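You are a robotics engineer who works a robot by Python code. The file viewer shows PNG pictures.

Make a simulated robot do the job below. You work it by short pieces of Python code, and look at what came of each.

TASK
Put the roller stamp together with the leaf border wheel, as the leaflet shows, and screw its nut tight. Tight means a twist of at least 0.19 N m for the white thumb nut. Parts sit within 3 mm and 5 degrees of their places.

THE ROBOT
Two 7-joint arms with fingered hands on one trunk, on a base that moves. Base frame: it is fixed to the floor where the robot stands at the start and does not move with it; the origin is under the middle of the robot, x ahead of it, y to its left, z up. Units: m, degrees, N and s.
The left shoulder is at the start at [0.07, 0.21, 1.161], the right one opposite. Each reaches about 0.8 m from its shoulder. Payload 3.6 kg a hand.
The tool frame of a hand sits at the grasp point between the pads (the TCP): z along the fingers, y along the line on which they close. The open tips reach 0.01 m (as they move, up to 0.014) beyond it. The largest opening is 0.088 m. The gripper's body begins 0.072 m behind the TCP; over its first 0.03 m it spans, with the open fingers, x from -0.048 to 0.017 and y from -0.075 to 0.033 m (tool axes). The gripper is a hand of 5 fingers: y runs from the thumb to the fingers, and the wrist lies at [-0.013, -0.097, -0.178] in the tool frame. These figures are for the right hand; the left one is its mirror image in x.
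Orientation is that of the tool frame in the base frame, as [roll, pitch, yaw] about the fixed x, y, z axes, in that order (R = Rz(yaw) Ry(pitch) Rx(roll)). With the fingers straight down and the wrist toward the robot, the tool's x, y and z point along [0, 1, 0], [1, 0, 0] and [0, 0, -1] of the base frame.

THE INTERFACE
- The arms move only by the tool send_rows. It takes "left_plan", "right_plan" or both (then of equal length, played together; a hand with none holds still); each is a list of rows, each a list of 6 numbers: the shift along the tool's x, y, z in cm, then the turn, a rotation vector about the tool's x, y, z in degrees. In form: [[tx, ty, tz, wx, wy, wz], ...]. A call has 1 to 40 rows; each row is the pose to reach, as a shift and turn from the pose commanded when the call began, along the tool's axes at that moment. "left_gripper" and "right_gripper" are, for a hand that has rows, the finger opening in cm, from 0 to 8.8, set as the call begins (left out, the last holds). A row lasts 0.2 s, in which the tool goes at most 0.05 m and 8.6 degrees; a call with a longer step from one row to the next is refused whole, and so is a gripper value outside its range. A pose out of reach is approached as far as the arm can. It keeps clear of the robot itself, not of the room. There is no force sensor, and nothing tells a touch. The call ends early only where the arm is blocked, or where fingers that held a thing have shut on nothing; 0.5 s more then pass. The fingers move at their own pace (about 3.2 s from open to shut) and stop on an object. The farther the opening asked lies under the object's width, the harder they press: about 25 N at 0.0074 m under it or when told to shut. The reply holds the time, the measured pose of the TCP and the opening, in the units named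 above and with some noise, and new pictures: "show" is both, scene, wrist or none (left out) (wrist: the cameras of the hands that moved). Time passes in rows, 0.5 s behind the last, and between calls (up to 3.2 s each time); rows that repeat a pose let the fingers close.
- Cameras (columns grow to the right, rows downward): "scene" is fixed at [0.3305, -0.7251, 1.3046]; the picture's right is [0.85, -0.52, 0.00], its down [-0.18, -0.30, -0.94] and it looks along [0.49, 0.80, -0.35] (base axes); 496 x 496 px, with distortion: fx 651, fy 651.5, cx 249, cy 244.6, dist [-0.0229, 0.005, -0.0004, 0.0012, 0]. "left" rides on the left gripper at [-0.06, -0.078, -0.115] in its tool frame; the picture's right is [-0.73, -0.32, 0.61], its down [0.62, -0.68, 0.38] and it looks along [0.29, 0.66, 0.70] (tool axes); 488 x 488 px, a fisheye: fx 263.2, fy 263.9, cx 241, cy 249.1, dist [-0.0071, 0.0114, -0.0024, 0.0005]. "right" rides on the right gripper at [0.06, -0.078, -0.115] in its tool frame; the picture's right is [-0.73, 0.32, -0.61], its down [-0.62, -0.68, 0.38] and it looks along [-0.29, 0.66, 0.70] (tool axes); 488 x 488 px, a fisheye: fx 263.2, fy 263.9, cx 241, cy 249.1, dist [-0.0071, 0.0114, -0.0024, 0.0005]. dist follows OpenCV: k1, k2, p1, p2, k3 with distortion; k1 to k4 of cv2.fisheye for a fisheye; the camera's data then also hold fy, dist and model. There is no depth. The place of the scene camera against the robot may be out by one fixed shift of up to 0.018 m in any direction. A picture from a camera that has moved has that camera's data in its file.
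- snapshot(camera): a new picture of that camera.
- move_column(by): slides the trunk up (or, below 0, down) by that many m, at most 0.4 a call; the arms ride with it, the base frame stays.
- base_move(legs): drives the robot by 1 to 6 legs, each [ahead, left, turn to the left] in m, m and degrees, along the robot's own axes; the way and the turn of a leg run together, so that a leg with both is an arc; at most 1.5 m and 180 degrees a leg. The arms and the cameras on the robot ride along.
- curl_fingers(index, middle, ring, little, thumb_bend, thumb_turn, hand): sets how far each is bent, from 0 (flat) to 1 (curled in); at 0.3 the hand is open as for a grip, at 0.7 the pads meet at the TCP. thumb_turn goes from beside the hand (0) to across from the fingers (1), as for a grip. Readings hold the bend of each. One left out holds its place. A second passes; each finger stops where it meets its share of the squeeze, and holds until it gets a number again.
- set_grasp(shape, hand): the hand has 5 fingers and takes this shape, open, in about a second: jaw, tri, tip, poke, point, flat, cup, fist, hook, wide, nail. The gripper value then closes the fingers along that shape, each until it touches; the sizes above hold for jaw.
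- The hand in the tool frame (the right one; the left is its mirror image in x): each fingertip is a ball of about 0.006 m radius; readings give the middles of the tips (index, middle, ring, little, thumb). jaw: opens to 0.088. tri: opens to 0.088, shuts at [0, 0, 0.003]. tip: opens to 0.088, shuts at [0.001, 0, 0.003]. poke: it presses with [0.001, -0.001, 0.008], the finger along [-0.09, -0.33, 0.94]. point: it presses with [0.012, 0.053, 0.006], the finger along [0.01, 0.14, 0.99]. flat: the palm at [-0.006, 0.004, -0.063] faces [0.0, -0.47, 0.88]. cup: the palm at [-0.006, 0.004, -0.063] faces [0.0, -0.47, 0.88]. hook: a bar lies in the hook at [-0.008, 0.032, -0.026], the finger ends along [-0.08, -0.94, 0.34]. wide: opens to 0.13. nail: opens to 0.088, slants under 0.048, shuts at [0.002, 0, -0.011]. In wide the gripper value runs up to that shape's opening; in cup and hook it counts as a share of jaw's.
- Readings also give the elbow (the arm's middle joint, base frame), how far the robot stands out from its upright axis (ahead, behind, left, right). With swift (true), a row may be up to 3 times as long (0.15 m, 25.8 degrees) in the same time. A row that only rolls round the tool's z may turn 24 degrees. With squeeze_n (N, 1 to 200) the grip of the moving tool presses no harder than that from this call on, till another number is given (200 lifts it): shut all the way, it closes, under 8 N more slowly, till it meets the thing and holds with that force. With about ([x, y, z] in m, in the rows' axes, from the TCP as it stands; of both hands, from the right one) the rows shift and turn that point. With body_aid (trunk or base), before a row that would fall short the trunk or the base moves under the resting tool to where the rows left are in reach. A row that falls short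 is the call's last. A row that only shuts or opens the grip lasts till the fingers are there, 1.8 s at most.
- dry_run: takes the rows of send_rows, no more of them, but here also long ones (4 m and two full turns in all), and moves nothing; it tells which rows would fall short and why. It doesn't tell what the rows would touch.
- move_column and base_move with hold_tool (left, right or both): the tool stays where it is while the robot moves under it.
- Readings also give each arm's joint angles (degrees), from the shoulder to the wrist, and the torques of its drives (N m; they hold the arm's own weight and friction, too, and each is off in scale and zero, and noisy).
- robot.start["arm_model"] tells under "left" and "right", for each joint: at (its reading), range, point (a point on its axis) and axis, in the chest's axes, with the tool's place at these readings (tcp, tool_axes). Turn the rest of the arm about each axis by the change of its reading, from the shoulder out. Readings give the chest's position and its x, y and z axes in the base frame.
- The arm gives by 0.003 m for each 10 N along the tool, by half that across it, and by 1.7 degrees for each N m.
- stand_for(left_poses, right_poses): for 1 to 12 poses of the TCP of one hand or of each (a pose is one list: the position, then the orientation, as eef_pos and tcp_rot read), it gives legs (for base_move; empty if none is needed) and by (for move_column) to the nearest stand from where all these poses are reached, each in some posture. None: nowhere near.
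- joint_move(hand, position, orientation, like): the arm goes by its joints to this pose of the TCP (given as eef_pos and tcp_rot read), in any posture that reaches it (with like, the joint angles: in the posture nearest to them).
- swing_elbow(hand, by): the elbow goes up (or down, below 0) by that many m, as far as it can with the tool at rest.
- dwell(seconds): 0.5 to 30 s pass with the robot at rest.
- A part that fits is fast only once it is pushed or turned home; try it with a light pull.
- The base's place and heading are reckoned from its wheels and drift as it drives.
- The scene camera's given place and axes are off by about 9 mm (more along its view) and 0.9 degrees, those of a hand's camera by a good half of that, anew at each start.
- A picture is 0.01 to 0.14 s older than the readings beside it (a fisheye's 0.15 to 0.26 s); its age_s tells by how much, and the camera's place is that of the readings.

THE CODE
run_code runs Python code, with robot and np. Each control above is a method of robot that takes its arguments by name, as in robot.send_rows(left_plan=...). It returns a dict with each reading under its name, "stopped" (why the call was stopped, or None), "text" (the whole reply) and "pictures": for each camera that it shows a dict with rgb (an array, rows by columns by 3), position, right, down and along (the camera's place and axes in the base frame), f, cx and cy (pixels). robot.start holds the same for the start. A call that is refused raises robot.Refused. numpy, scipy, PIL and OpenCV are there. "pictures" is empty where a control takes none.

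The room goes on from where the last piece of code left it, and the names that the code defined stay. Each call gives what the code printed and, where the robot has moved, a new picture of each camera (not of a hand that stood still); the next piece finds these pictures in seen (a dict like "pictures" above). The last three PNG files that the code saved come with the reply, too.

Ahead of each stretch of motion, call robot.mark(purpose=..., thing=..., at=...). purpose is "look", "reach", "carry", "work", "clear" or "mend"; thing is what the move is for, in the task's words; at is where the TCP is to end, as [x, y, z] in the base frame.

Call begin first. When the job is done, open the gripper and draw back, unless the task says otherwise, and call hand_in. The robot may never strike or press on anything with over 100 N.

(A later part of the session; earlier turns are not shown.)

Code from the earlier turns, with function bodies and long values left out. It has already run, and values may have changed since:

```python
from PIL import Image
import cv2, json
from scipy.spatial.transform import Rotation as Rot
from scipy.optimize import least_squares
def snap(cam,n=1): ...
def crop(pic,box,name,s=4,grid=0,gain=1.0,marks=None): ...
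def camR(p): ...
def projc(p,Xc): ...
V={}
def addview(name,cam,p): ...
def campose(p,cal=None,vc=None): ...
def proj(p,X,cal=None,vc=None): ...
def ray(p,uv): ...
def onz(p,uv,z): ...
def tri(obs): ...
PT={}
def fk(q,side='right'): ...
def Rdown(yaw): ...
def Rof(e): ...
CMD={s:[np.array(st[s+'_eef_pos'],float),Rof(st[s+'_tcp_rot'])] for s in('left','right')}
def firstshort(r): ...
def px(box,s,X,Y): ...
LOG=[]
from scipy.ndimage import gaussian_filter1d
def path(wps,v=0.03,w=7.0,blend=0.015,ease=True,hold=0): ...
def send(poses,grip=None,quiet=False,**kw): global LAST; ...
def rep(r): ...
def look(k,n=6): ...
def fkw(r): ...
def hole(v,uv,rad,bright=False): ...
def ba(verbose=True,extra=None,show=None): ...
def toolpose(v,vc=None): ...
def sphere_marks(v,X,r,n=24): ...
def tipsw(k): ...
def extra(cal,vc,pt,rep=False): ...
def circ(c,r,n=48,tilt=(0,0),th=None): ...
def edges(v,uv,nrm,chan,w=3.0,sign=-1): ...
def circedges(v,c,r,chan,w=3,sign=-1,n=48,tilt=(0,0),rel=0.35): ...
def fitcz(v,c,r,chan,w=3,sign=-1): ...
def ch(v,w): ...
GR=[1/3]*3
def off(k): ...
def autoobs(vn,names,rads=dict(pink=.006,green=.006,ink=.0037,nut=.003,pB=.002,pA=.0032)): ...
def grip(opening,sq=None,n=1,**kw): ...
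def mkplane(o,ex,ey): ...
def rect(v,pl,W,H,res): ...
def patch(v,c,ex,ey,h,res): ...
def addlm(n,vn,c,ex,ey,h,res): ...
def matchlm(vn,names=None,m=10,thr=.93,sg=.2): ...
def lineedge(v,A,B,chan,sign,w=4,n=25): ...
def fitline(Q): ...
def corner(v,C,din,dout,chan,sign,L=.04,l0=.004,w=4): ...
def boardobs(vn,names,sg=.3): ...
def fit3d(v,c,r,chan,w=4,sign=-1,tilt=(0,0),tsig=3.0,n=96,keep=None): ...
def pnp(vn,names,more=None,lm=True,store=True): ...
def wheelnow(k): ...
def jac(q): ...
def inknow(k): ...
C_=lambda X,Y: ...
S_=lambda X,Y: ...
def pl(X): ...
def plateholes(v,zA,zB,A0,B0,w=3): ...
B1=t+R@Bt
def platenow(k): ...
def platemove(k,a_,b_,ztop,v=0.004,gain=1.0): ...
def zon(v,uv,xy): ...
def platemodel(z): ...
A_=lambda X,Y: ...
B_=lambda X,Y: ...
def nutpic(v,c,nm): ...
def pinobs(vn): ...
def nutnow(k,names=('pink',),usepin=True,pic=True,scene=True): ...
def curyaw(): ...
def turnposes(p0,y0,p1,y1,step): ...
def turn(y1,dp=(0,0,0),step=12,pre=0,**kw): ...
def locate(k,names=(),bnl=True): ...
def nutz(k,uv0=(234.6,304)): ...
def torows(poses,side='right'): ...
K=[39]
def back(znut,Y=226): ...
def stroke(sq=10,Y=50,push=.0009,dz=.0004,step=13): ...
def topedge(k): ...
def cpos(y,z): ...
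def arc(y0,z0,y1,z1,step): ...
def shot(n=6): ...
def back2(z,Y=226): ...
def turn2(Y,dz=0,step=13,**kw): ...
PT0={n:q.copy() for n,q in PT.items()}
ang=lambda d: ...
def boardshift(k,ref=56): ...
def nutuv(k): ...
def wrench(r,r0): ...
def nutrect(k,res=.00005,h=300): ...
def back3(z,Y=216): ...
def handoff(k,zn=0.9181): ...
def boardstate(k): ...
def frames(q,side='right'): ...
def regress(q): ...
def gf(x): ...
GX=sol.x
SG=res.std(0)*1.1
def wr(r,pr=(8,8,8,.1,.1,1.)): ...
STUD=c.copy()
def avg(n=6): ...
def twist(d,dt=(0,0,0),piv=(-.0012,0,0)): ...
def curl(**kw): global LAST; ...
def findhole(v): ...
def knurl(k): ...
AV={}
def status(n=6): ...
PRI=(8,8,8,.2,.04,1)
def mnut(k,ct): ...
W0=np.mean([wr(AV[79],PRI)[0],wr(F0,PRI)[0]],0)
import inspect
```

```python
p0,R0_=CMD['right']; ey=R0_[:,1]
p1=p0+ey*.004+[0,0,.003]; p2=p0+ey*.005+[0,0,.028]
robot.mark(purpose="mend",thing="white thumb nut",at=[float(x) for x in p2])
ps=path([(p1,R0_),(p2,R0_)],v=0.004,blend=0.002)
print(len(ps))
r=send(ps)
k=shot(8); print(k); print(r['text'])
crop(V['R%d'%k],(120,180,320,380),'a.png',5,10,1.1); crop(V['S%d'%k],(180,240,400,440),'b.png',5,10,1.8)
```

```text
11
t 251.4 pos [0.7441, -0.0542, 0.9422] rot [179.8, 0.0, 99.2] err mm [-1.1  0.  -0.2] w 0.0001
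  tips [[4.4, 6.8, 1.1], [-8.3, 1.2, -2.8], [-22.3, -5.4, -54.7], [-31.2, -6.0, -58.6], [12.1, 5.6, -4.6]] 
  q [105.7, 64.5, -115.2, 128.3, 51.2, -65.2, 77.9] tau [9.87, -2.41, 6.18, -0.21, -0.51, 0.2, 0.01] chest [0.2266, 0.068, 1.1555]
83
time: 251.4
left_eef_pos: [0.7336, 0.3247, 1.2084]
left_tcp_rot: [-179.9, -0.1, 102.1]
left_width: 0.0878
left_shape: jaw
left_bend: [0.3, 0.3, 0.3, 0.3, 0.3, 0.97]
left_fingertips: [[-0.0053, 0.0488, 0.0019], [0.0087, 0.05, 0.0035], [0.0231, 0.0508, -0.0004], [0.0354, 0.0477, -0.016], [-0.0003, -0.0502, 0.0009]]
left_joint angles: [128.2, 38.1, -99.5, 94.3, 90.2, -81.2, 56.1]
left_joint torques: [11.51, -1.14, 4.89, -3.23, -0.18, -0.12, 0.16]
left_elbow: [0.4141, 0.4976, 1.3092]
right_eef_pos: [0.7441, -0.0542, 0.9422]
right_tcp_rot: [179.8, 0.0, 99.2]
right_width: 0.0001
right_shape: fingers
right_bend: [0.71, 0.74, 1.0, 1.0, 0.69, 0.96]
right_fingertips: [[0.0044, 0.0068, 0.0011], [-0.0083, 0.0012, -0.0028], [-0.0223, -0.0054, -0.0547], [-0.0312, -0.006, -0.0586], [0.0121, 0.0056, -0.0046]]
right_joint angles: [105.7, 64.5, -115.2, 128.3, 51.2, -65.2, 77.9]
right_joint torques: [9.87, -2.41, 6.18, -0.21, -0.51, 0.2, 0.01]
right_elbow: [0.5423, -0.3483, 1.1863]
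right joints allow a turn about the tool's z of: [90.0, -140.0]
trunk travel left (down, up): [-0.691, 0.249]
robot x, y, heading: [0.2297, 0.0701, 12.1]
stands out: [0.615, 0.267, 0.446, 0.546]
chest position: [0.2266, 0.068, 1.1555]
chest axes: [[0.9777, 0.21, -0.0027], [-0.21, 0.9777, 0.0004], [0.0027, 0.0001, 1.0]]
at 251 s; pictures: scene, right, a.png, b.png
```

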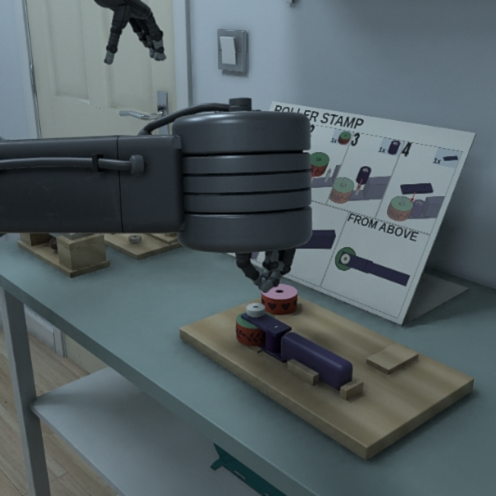

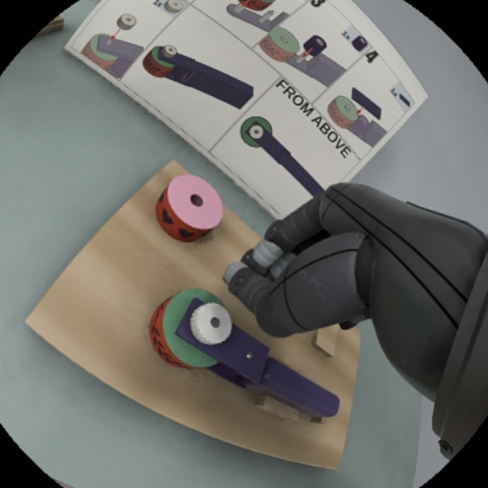

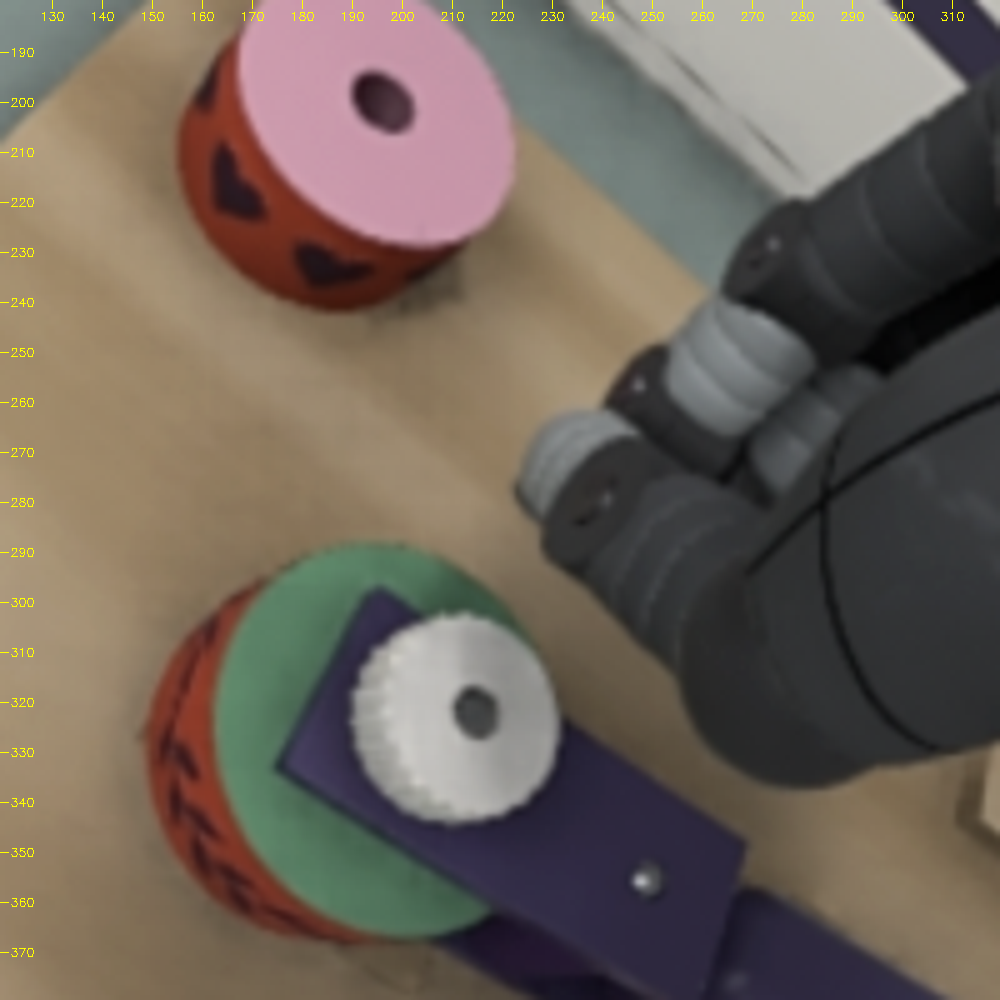

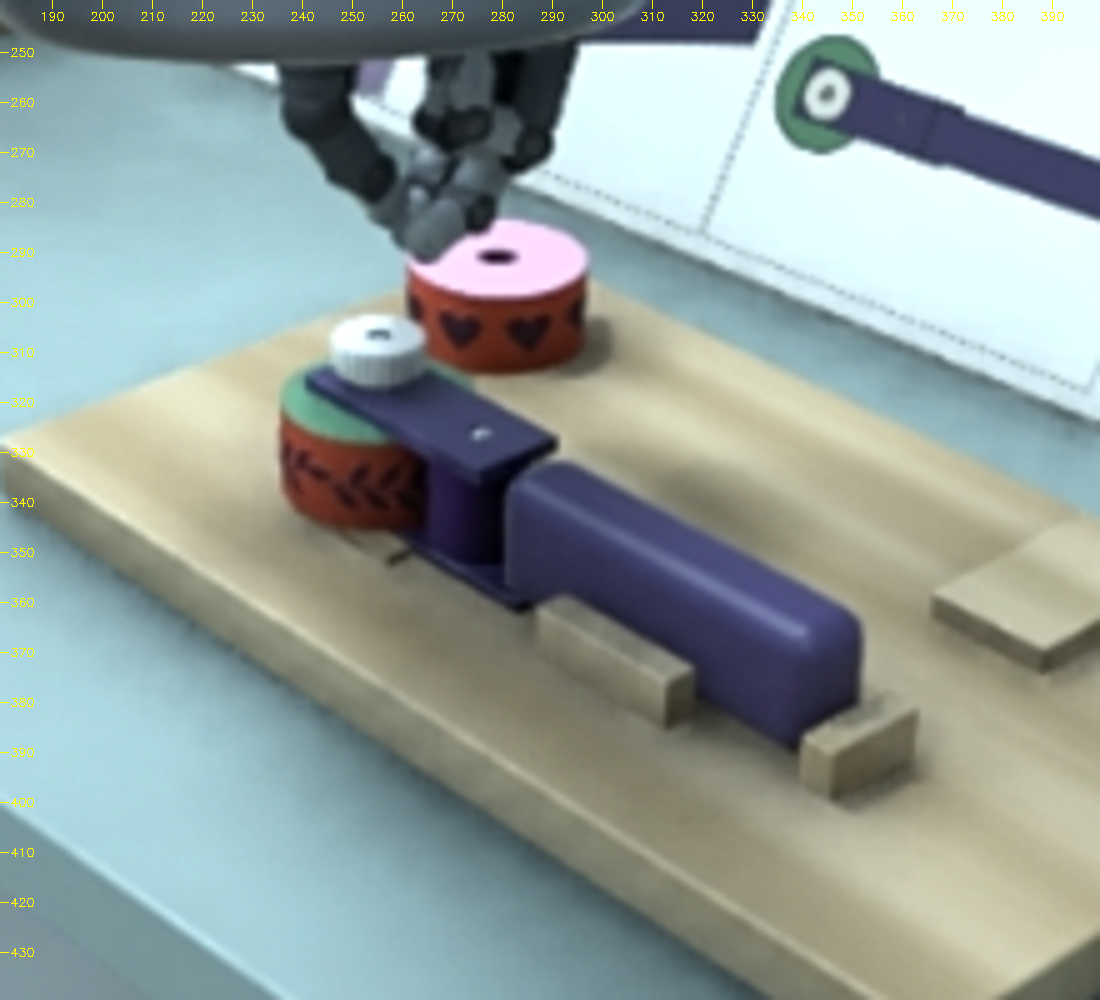

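```python
boardstate(83)
```

```text
board centre moved [ 22.5 -11.9   0. ] corners {'bNR': [13.1, -8.4], 'bFR': [14.9, -18.6], 'bNL': [30.2, -5.2]} turn -2.93
at 251 s; pictures: none, as the robot has not moved
```

```python
s=V['S83']; v=V['R83']
pnp('R83',[],store=False); print('off',off(83))
hp=hole(s,(279,291),6); hp79=hole(V['S79'],(281,291),6) 
print('pink scene',hp,onz(s,hp,.8964),'PT',PT['pink'])
hr=hole(v,(196,200),10); print('pink hand',onz(v,hr,.8964))
PT['pink']=onz(s,hp,.8964)
pnp('R83',['pink'],store=False); print('off',off(83))
c,r_,e=fitcz(v,onz(v,(215,322),.9179),.0032,ch(v,GR),3,1); print('nut',c,r_,e)
c2,r2,e2=fitcz(v,c,.012,ch(v,GR),2,-1); print('nut rim',c2,r2,e2)
print('nut scene',onz(s,hole(s,(255.7,306.8),3.5),.9179))
print('wheel',fitcz(v,np.r_[c[:2],.8997],.0263,ch(v,[-1,1,0]),3,-1))
cor=onz(v,[(195.5,297),(175,333),(268.8,348.5)],.9063); print(cor)
pin=onz(v,(249.3,355.5),.9063); print('pin',pin,ang(pin-c),np.linalg.norm((pin-c)[:2]))
ax=(pin-c)*[1,1,0]; ax/=np.linalg.norm(ax); lat=np.cross([0,0,1],ax); print(ax,lat)
print('corners along, across',((cor-c)@ax*1e3).round(1),((cor-c)@lat*1e3).round(1))
NUT=c
crop(v,(180,290,250,360),'a.png',14,5,1.0)
```

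```text
R83 12 marks; large res {} vc [-0.1  0.7  0.2 -0.5 -0.2  0.3]
off (array([-0.002 , -0.0014,  0.0004]), array([-0.0652, -0.0415,  0.1016]))
pink scene (279.03, 290.89) [0.8132 0.0051 0.8964] PT [0.8176 0.0071 0.8964]
pink hand [0.8131 0.0052 0.8964]
R83 13 marks; large res {} vc [ 0.   0.8  0.3 -0.4 -0.3  0.2]
off (array([-0.0019, -0.0015,  0.0004]), array([-0.0561, -0.0451,  0.1312]))
nut [ 0.7338 -0.0598  0.9179] 0.003230278415989735 0.06241073583753711
nut rim [ 0.7334 -0.0596  0.9179] 0.012466036963688927 0.11971138360418118
nut scene [ 0.7346 -0.0579  0.9179]
wheel (array([ 0.7337, -0.0598,  0.8997]), np.float64(0.026487083038799215), np.float64(0.06740384109089892))
[[ 0.7438 -0.0435  0.9063]
 [ 0.7158 -0.0474  0.9063]
 [ 0.7552 -0.1115  0.9063]]
pin [ 0.7396 -0.0992  0.9063] -81.67143196571956 0.03984352134523898
[ 0.1448 -0.9895 -0.    ] [ 0.9895  0.1448 -0.    ]
corners along, across [-14.7 -14.9  54.2] [ 12.2 -16.1  13.7]
at 251 s; pictures: a.png
```

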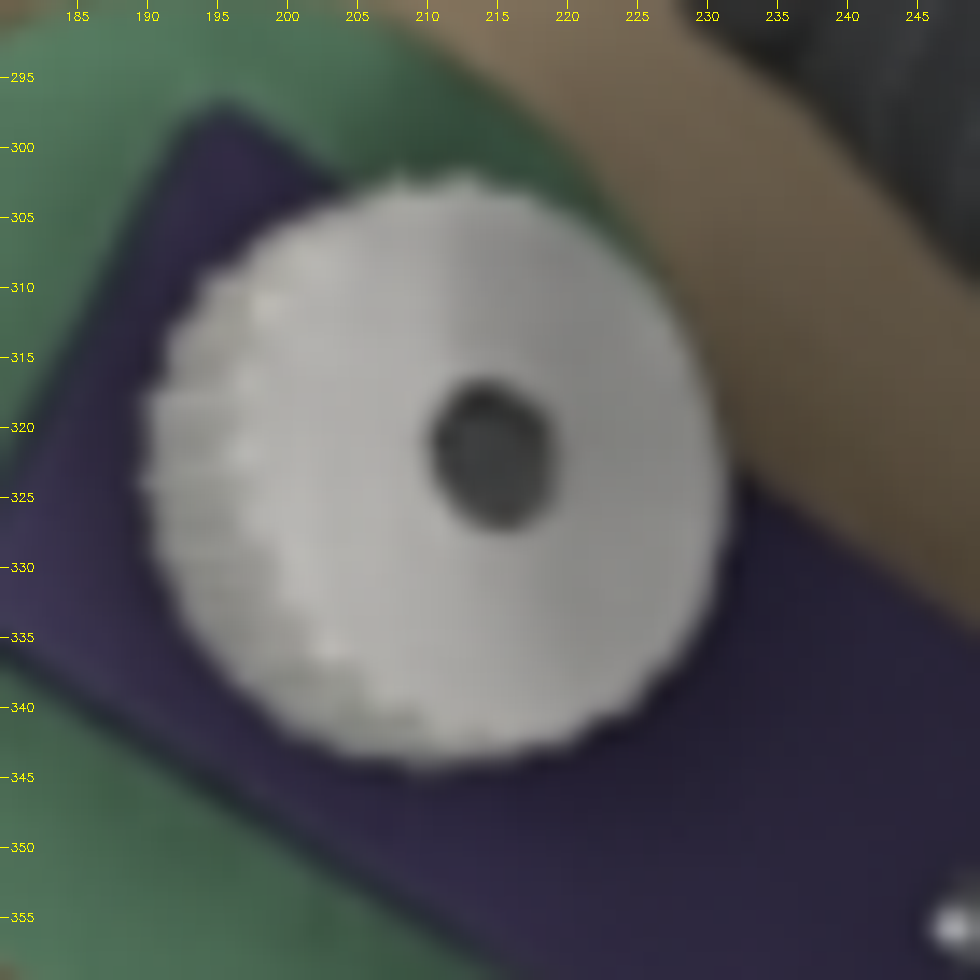

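```python
AX,LAT=ax,lat
robot.mark(purpose="reach",thing="white thumb nut",at=[float(x) for x in NUT+LAT*.011+[0,0,.012]])
LAST=robot.set_grasp(shape='poke',hand='right'); rep(LAST); print(LAST['right_bend'],LAST['right_width'],LAST['stopped'])
k=shot(8); print(k)
crop(V['R%d'%k],(170,150,470,400),'a.png',4,10,1.6); crop(V['S%d'%k],(215,235,325,335),'b.png',10,10,2.6)
```

```text
t 253.0 pos [0.7441, -0.054, 0.9423] rot [179.8, 0.0, 99.2] err mm [-1.1  0.2 -0.1] w 0.0001
  tips [[1.1, 5.0, 4.2], [-6.7, -2.9, -36.2], [-20.8, -5.9, -41.6], [-32.0, -8.9, -45.9], [10.6, 1.7, -31.5]] 
  q [105.7, 64.4, -115.2, 128.2, 51.2, -65.2, 77.9] tau [9.76, -1.82, 6.05, -0.14, -0.48, 0.17, 0.0] chest [0.2266, 0.068, 1.1555]
[0.66, 0.9, 0.91, 0.92, 1.0, 0.93] 0.0001 None
84
at 253 s; pictures: scene, a.png, b.png
```

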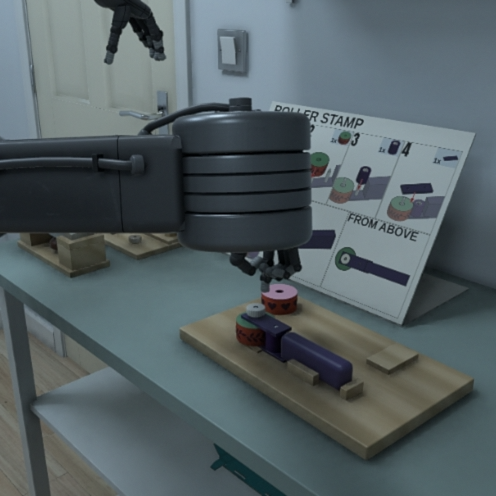

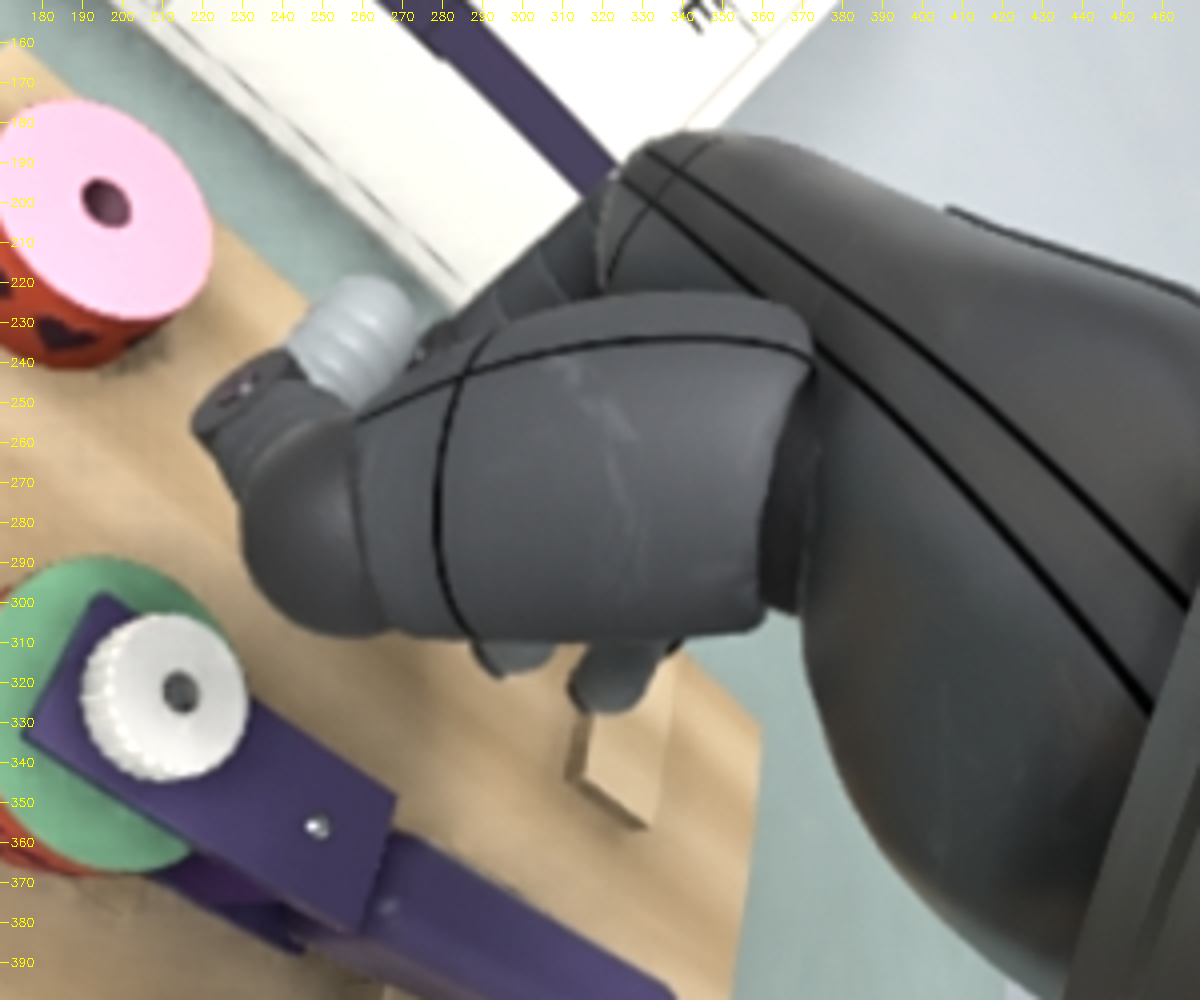

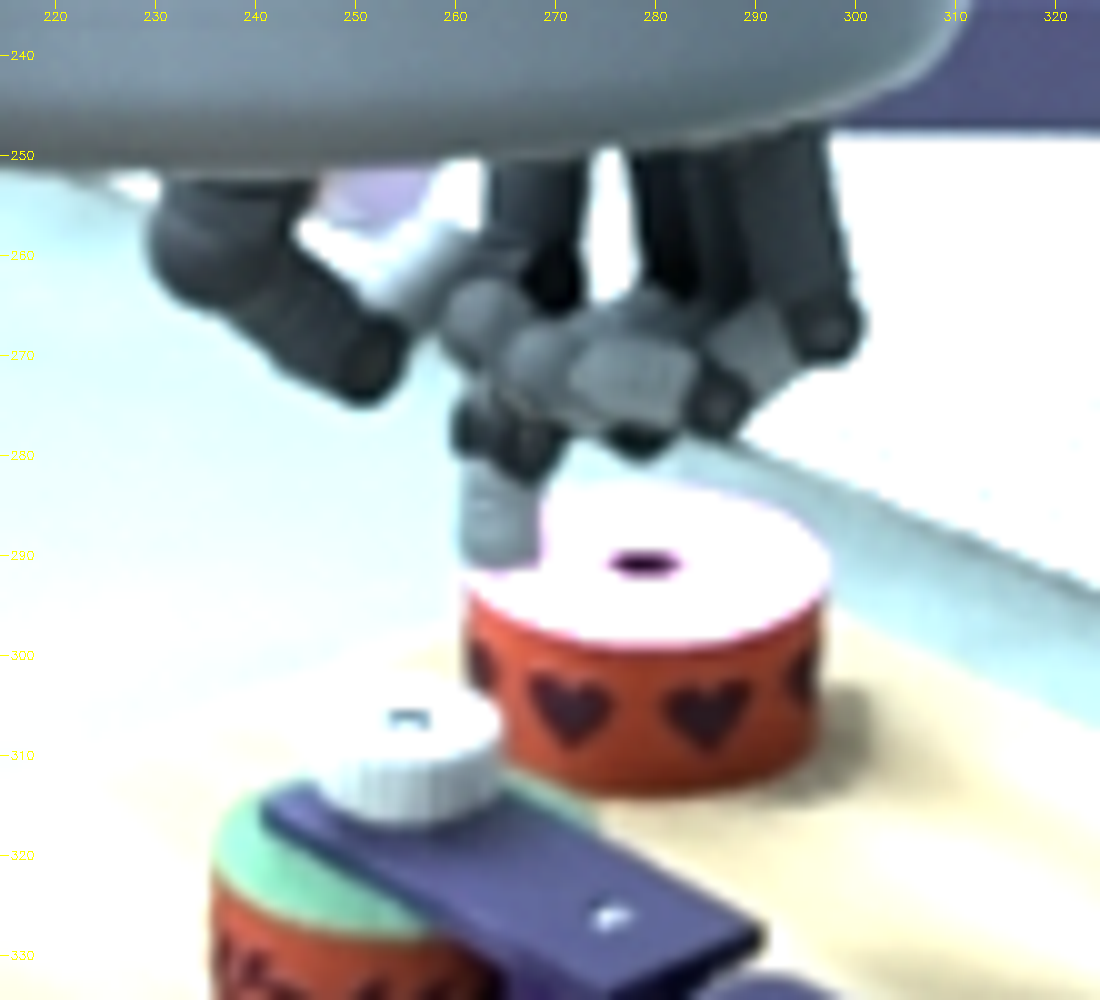

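```python
for i in range(2):
    LAST=robot.dwell(seconds=0.5); print(np.round(np.array(LAST['right_fingertips'])*1e3,1).tolist(),LAST['right_bend'])
def Rstrut(al,bi,yaw,fd=(-.09,-.33,.94)):
    d=AX*np.tan(np.radians(al))-LAT*np.tan(np.radians(bi))+np.array([0,0,-1.]); d/=np.linalg.norm(d)
    R=Rdown(yaw); f=R@np.array(fd); f/=np.linalg.norm(f); a=np.cross(f,d); 
    return Rot.from_rotvec(a/np.linalg.norm(a)*np.arcsin(np.linalg.norm(a))).as_matrix()@R,d
for yaw in(99,115,130,160,189):
    R,d=Rstrut(22,5,yaw); p=NUT+LAT*.011+[0,0,.012]
    ps=path([(p,R),(p+d*.025,R)],v=.01)
    r=robot.dry_run(right_plan=torows(ps)); print(yaw,Rot.from_matrix(R).as_euler('xyz',degrees=True).round(1),len(ps),'wrist',(p+R@[-.013,-.097,-.178]).round(3),r['text'][:400])
```

```text
[[1.9, 0.9, 1.9], [-6.9, -2.7, -39.8], [-20.5, -6.2, -45.9], [-31.4, -7.3, -52.9], [5.2, -2.0, -34.6]] [0.71, 0.93, 0.95, 0.96, 1.0, 1.0]
[[1.5, -1.3, 2.0], [-6.9, -2.7, -39.8], [-20.5, -6.2, -45.9], [-31.4, -7.3, -52.9], [5.0, -2.9, -33.2]] [0.72, 0.93, 0.95, 0.96, 1.0, 1.0]
99 [167.4  16.3 104. ] 8 wrist [ 0.608 -0.061  1.08 ] every row is in reach
right fingertips at the last pose, as now bent (base frame): [[0.741, -0.068, 0.905], [0.729, -0.068, 0.947], [0.728, -0.08, 0.956], [0.727, -0.09, 0.964], [0.728, -0.058, 0.938]]
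115 [172.9  13.7 119.6] 9 wrist [ 0.629 -0.094  1.093] every row is in reach
right fingertips at the last pose, as now bent (base frame): [[0.74, -0.068, 0.906], [0.734, -0.07, 0.948], [0.736, -0.083, 0.957], [0.739, -0.092, 0.965], [0.729, -0.061, 0.939]]
130 [177.1  10.2 133.6] 11 wrist [ 0.656 -0.118  1.102] every row is in reach
right fingertips at the last pose, as now bent (base frame): [[0.74, -0.068, 0.906], [0.738, -0.072, 0.948], [0.744, -0.083, 0.957], [0.749, -0.092, 0.965], [0.731, -0.064, 0.94]]
160 [-177.7    0.9  160.1] 16 wrist [ 0.724 -0.146  1.112] every row is in reach
right fingertips at the last pose, as now bent (base frame): [[0.739, -0.069, 0.906], [0.747, -0.072, 0.948], [0.759, -0.079, 0.955], [0.769, -0.085, 0.961], [0.736, -0.068, 0.942]]
189 [-177.1   -9.3 -174.8] 21 wrist [ 0.795 -0.142  1.108] every row is in reach
right fingertips at the last pose, as now bent (base frame): [[0.74, -0.07, 0.906], [0.755, -0.068, 0.947], [0.77, -0.07, 0.95], [0.782, -0.07, 0.955], [0.742, -0.07, 0.943]]
at 254 s; pictures: scene
```

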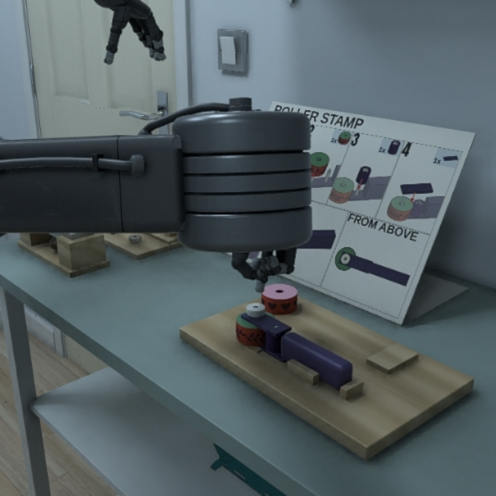

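```python
k=shot(12); print(k); v=V['R%d'%k]; s=V['S%d'%k]
pnp('R%d'%k,['pink'],store=False); t,R=toolpose(v); print(off(k))
tip=np.array([.0015,-.0003,.002]); fd=np.array([-.09,-.33,.94])
P=[t+R@(tip-fd*l) for l in(0,.015,.03,.045,.06,.075)]
print(proj(s,P).round(1),proj(v,P).round(1))
crop(v,(170,150,470,400),'a.png',4,10,1.6,marks=proj(v,P)); crop(s,(215,235,325,335),'b.png',10,10,2.2,marks=proj(s,P))
```

```text
85
R85 13 marks; large res {} vc [-0.   0.8  0.2 -0.2 -0.2  0.2]
(array([-0.0016, -0.0012,  0.0005]), array([-0.052 , -0.0902,  0.1695]))
[[259.6 288.2]
 [261.8 277.2]
 [264.  266.1]
 [266.2 255. ]
 [268.4 243.8]
 [270.7 232.6]] [[238.2 296.5]
 [255.9 280.6]
 [275.4 262.8]
 [296.7 243. ]
 [319.3 221.5]
 [342.8 198.7]]
at 254 s; pictures: a.png, b.png
```

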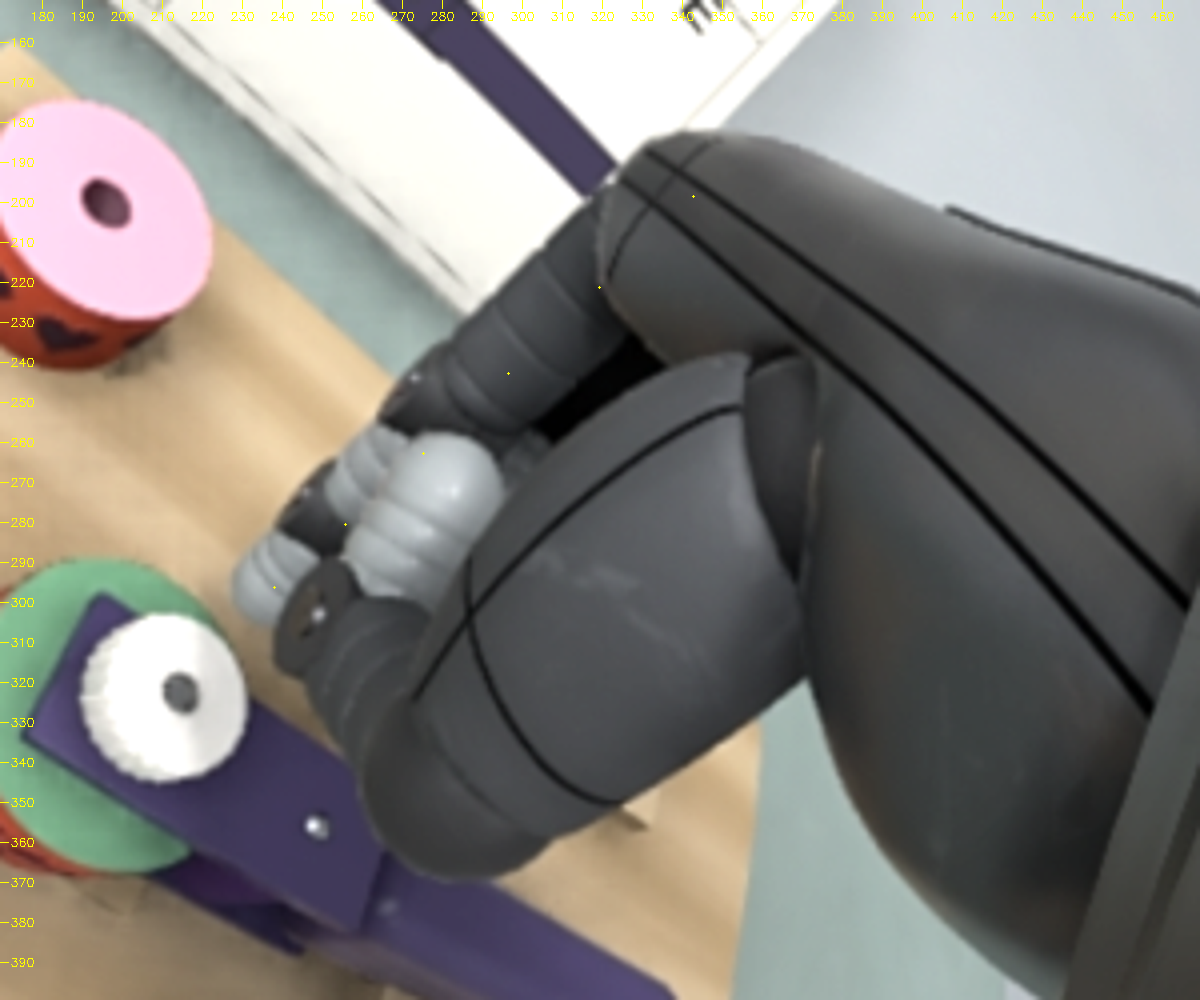

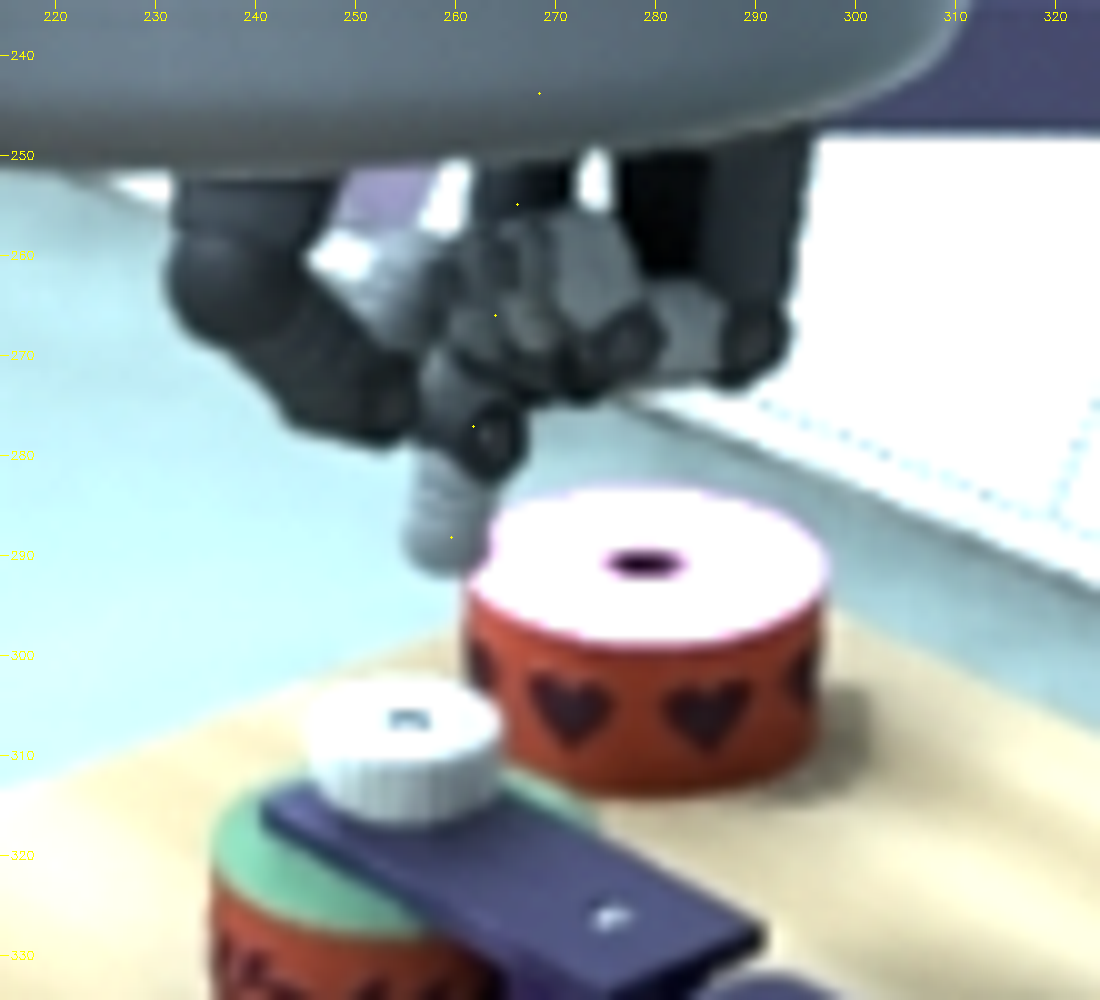

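```python
TIP=np.array([.0014,.0002,.002]); OFFW=np.array([-.0018,-.0013,.0005])
RS,DS=Rstrut(22,5,110,(-.09,-.36,.93))
tipw=NUT+LAT*.0108-AX*.002+[0,0,.006]
ph=tipw-DS*.005-RS@TIP-OFFW
robot.mark(purpose="reach",thing="white thumb nut",at=[float(x) for x in ph])
ps=path([(ph,RS)],v=.006,w=4); print(len(ps)); r=send(ps)
k=shot(10); v=V['R%d'%k]; s=V['S%d'%k]
pnp('R%d'%k,['pink'],store=False); t,R=toolpose(v); print(k,off(k))
tw=t+R@TIP; print('tip rel nut: along, across, up',np.round([(tw-NUT)@AX,(tw-NUT)@LAT,(tw-NUT)[2]],4)*1e3)
P=[tw,NUT]+list(circ(NUT,.012,th=np.radians(np.arange(0,360,15))))
crop(v,(180,250,300,360),'a.png',9,10,1.2,marks=proj(v,P)); crop(s,(215,245,325,345),'b.png',10,10,2.0,marks=proj(s,P))
```

```text
9
t 256.2 pos [0.7438, -0.0548, 0.9306] rot [169.9, 14.7, 115.3] err mm [-2.2 -0.7  0.4] w 0.0001
  tips [[2.4, 1.1, 2.7], [-6.9, -2.7, -39.8], [-20.5, -6.2, -45.9], [-31.4, -7.3, -52.9], [5.0, -2.9, -33.2]] 
  q [103.8, 65.0, -120.7, 133.8, 29.4, -63.0, 69.8] tau [8.68, -2.0, 5.59, 0.93, -0.77, 0.03, -0.01] chest [0.2274, 0.0698, 1.1569]
R86 14 marks; large res {} vc [ 0.3  0.4  0.1 -1.7 -1.2  2.2]
86 (array([-0.0015, -0.0011,  0.0011]), array([ 0.0998,  0.49  , -0.5529]))
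tip rel nut: along, across, up [-4.1 11.5 11.2]
at 256 s; pictures: scene, right, a.png, b.png
```

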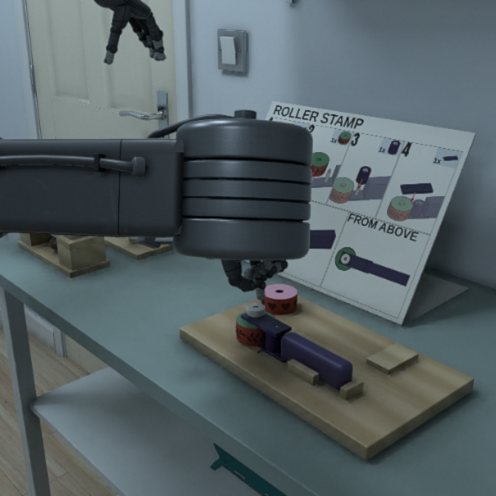

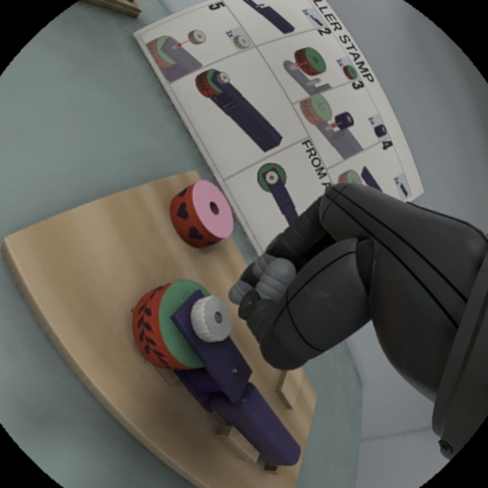

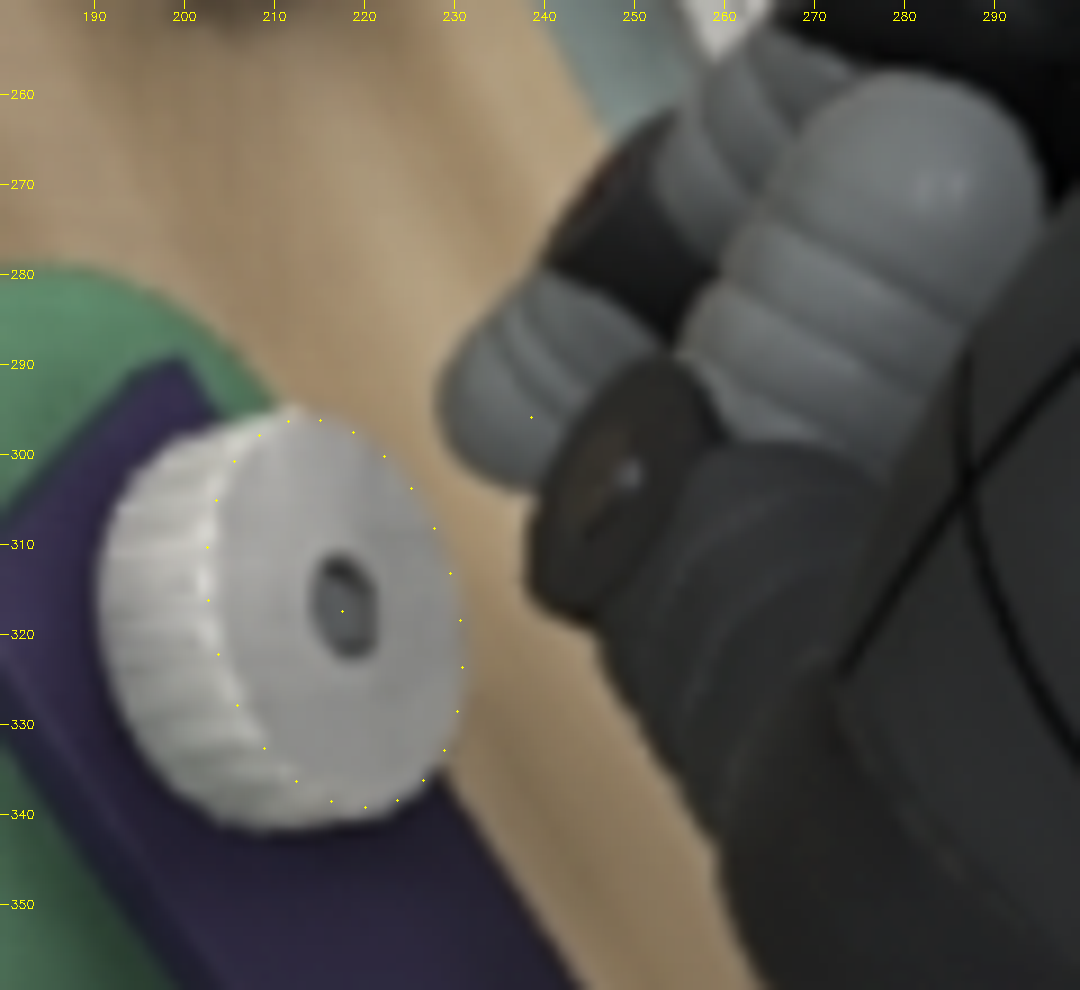

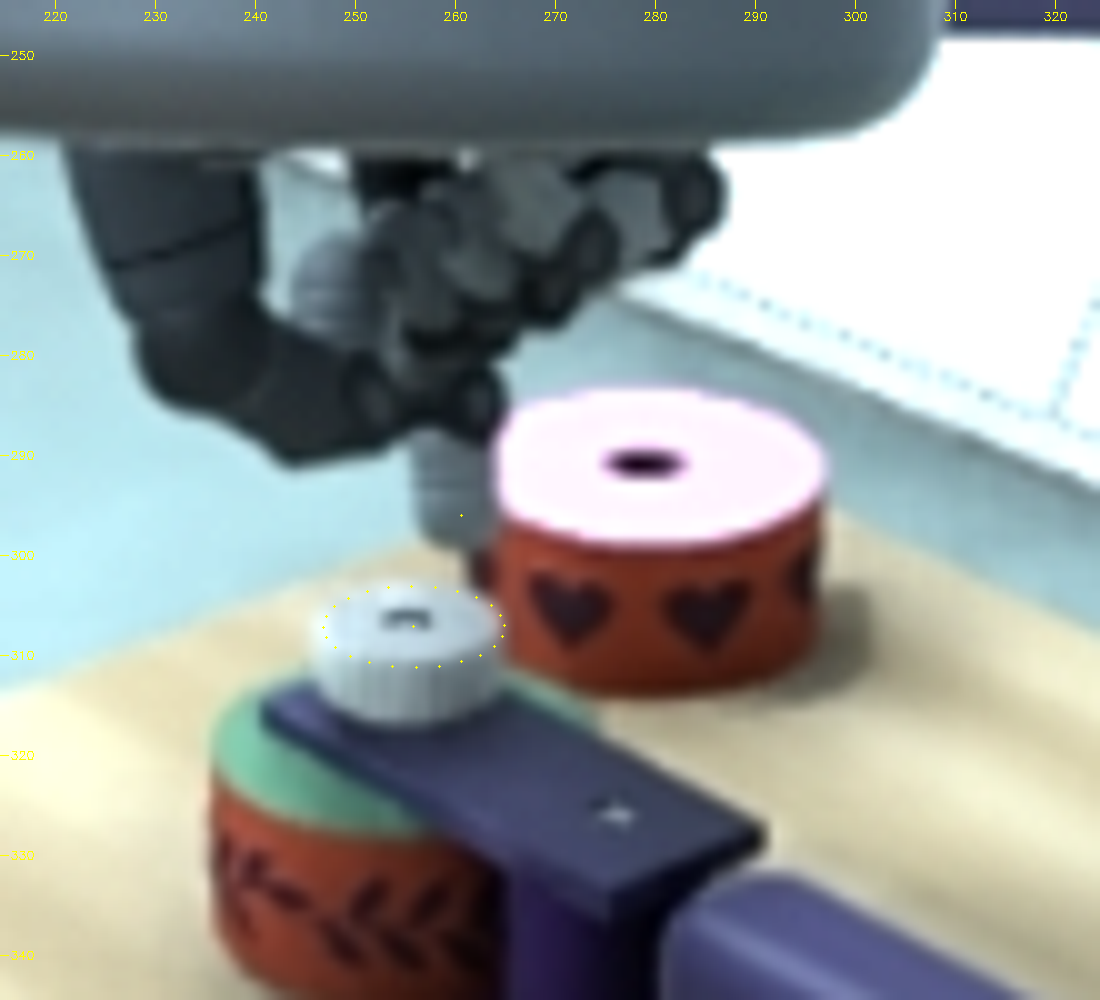

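```python
def tri2(v,uv,s,us):
    A=np.zeros((3,3));b=np.zeros(3)
    for p,u,w in((v,uv,4),(s,us,1)):
        t,d=ray(p,u); d=np.ravel(d); d/=np.linalg.norm(d); M=w*(np.eye(3)-np.outer(d,d)); A+=M; b+=M@t
    X=np.linalg.solve(A,b); return X,(proj(v,X)[0]-uv).round(2),(proj(s,X)[0]-us).round(2)
def ball(v,uv,r0,a0,a1,chan=[1,0,-1]):
    g=ch(v,chan); uv=np.array(uv,float)
    for it in range(3):
        E=[]
        for a in np.radians(np.arange(a0,a1,5)):
            rr=np.arange(r0-3,r0+3,.05); X=(uv[0]+rr*np.cos(a)).astype(np.float32); Y=(uv[1]+rr*np.sin(a)).astype(np.float32)
            p=cv2.remap(g.astype(np.float32),X[None],Y[None],cv2.INTER_CUBIC)[0]; dp=np.abs(gaussian_filter1d(p,10,order=1)); i=dp.argmax(); E.append((X[i],Y[i]))
        E=np.array(E,float); f=least_squares(lambda x:np.r_[np.hypot(*(E-x[:2]).T)-x[2],(x[2]-r0)*.3],[*uv,r0],loss='soft_l1',f_scale=.2); uv=f.x[:2]
    return f.x
bh=ball(v,(237.6,294.3),9.8,95,225,GR); print('ball hand',bh)
bs=ball(s,(260.3,295.2),4.6,90,190,GR); print('ball scene',bs)
Xb=tri2(v,bh[:2],s,bs[:2]); Xn=tri2(v,hole(v,(217.7,316.9),8),s,hole(s,(255.1,306.3),3.5)); print(Xb,Xn)
d=Xb[0]-Xn[0]; print('rel',np.round([d@AX,d@LAT,d[2]],4)*1e3,'tip in tool',R.T@(Xb[0]-t),'r',bh[2]/263.5*np.linalg.norm(Xb[0]-campose(v)[0]))
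Z=avg(8); print(Z['right_joint torques'],Z['sd'],np.array(Z['right_fingertips'])[0]); print(wr(Z,PRI)[0]-W0)
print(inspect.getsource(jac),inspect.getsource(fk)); print('scales',GX[28:35])
```

```text
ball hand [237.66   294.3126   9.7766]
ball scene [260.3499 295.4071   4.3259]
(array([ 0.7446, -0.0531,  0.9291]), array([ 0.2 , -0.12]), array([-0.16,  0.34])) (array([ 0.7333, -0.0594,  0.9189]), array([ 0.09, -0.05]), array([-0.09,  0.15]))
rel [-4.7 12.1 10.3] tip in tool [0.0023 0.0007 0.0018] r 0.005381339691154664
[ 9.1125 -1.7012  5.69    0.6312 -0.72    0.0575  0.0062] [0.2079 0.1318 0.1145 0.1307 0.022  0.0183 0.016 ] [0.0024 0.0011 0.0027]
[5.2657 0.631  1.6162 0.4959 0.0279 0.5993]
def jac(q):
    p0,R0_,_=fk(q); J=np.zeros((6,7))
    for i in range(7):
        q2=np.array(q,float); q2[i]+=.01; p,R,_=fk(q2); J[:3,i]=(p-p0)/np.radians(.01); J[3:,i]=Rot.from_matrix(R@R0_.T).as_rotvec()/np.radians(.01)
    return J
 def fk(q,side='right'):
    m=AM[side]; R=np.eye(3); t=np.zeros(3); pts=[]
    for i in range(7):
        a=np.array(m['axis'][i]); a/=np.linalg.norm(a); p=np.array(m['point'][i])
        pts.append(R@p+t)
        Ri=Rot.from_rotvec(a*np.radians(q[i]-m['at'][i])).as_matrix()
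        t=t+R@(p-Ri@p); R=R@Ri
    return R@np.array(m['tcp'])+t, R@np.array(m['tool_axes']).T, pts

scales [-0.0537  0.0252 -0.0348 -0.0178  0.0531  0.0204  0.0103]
at 260 s; pictures: scene
```

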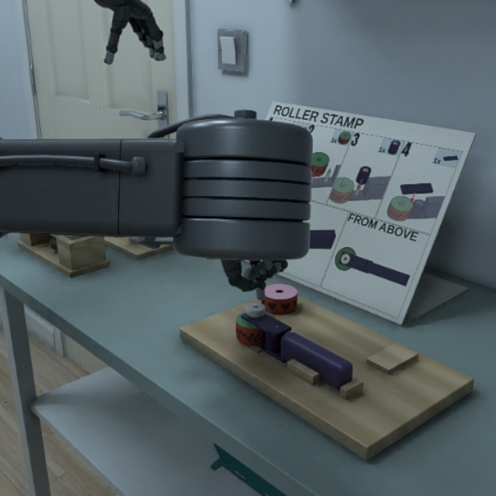

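```python
NUT=Xn[0].copy(); TIP=np.array([.0023,.0008,.002]); UP=np.array([0,0,1.])
BAS=np.array([AX,LAT,UP])
def force(r):
    q=r['right_joint angles']; q0=Z['right_joint angles']
    d=(np.array(r['right_joint torques'])-Z['right_joint torques'])/(1+GX[28:35])-(regress(q)-regress(q0))@GX[:28]
    J=jac(q); Rt=fk(q)[1]; Rc=np.array(r['chest axes']).T
    c=Rt@np.array(r['right_fingertips'][0])+Rc.T@np.array([0,0,-.0054])
    Jc=Rc@(J[:3]+np.cross(J[3:].T,c).T); sg=np.array([.45,.45,.2,.25,.1,.1,.04])
    A=(Jc.T@BAS.T)/sg[:,None]; F=np.linalg.lstsq(A,d/sg,rcond=None)[0]
    return F,np.sqrt(np.diag(np.linalg.inv(A.T@A))),(A@F-d/sg)
KS={}
def strip(v,c,k):
    th=np.radians(np.arange(70,220,.2)); rows=[]; g=v['rgb'].astype(np.float32).mean(2)
    for rr,dz_ in [(r_,0) for r_ in np.arange(.010,.0123,.0001)]+[(.0123,d) for d in np.arange(0,.009,.0001)]:
        uv=proj(v,circ(c-[0,0,dz_],rr,th=th)).astype(np.float32); rows.append(cv2.remap(g,uv[None,:,0],uv[None,:,1],cv2.INTER_CUBIC)[0])
    I=np.array(rows); H=I/gaussian_filter1d(I,38,axis=1)-1
    z=(H[38:105,100:650].mean(0)*np.hanning(550)*np.exp(-24j*th[100:650])).sum()
    im=cv2.cvtColor(cv2.resize(np.clip(128+H*1200,0,255).astype(np.uint8),None,fx=1.5,fy=1.2),cv2.COLOR_GRAY2RGB)
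    for a in range(75,220,15): cv2.line(im,(int((a-70)*7.5),0),(int((a-70)*7.5),12),(255,255,0),1)
    cv2.putText(im,str(k),(5,30),0,.7,(255,0,0),2); KS[k]=im
    return -np.degrees(np.angle(z))/24,abs(z)
def stat(n=4,new=True):
    k=shot(10) if new else K[0]-1; v=V['R%d'%k]; s=V['S%d'%k]
    pnp('R%d'%k,['pink'],store=False); t,R=toolpose(v)
    c,r_,e=fitcz(v,NUT,.0032,ch(v,GR),3,1); ph_,am=strip(v,c,k)
    a=avg(n) if new else Z; F,sd,res=force(a); tip=np.array(a['right_fingertips'][0]); d=BAS@(t+R@(tip-[0,.0003,.0007])-c)*1e3
    print(k,'nut moved',(BAS@(c-NUT)*1e3).round(1),'r',round(r_*1e3,2),'| tip in tool',(tip*1e3).round(1),'rel nut',d.round(1),'| lag',(BAS@(t-CMD['right'][0])*1e3).round(1))
    print('   F along,across,up',F.round(1),'+-',sd.round(1),'res',res.round(1),' TWIST',round((F[0]*d[1]-F[1]*d[0])*1e-3,3),'knurl phase',round(ph_,2),round(am,1),'board',(boardshift(k)-B1).round(1).tolist())
    Image.fromarray(np.vstack(list(KS.values())[-7:])).save('c.png')
    crop(v,(180,255,280,355),'a.png',10,10,1.2); crop(s,(222,277,362,407),'b.png',8,10,2.0)
    return F,d
B1=boardshift(86); stat(new=False)
PC=CMD['right'][0]+BAS.T@np.array([2.6,-1.6,-4.9])*1e-3
robot.mark(purpose="work",thing="white thumb nut",at=[float(x) for x in PC])
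p1=PC+BAS.T@np.array([0,0,1.2])*1e-3; p2=PC+BAS.T@np.array([.9,-.2,-4.5])*1e-3
ps=path([(p1,RS),(p2,RS)],v=.002,blend=.0005); print(len(ps)); r=send(ps); F,d=stat()
```

```text
R86 14 marks; large res {} vc [ 0.3  0.4  0.1 -1.7 -1.2  2.2]
86 nut moved [-0.1 -0.2  0. ] r 3.21 | tip in tool [2.4 1.1 2.7] rel nut [-4.6 12.5 10.1] | lag [ 0.8 -1.7  1.1]
   F along,across,up [0. 0. 0.] +- [0.4 0.8 0.8] res [0. 0. 0. 0. 0. 0. 0.]  TWIST 0.0 knurl phase -6.27 0.1 board [[0.0, 0.0], [0.0, 0.0], [0.0, 0.0]]
8
t 261.9 pos [0.741, -0.0589, 0.9247] rot [169.7, 14.8, 115.3] err mm [-3.8 -1.1  3.9] w 0.0001
  tips [[1.8, 0.7, 2.5], [-6.9, -2.7, -39.8], [-20.5, -6.2, -45.9], [-31.4, -7.3, -52.9], [5.0, -2.9, -33.2]] 
  q [102.5, 65.7, -121.1, 133.9, 27.4, -62.5, 70.2] tau [6.78, -1.11, 3.46, 0.66, 0.23, -0.02, 0.0] chest [0.2255, 0.069, 1.1574]
R87 14 marks; large res {} vc [ 1.2  0.2 -0.6  0.2  0.2  0.4]
87 nut moved [ 0.1 -0.1  0. ] r 3.24 | tip in tool [2.1 0.  2. ] rel nut [-1.3  8.6  3.8] | lag [ 0.3 -2.6  3.6]
   F along,across,up [ 0.  -2.2 -6.9] +- [0.4 0.8 0.8] res [ 0.1 -0.4 -0.9  0.9 -1.4 -0.1 -0.4]  TWIST -0.003 knurl phase -5.41 0.5 board [[0.0, 0.0], [0.0, 0.0], [0.0, 0.0]]
at 264 s; pictures: scene, right, c.png, a.png, b.png
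```

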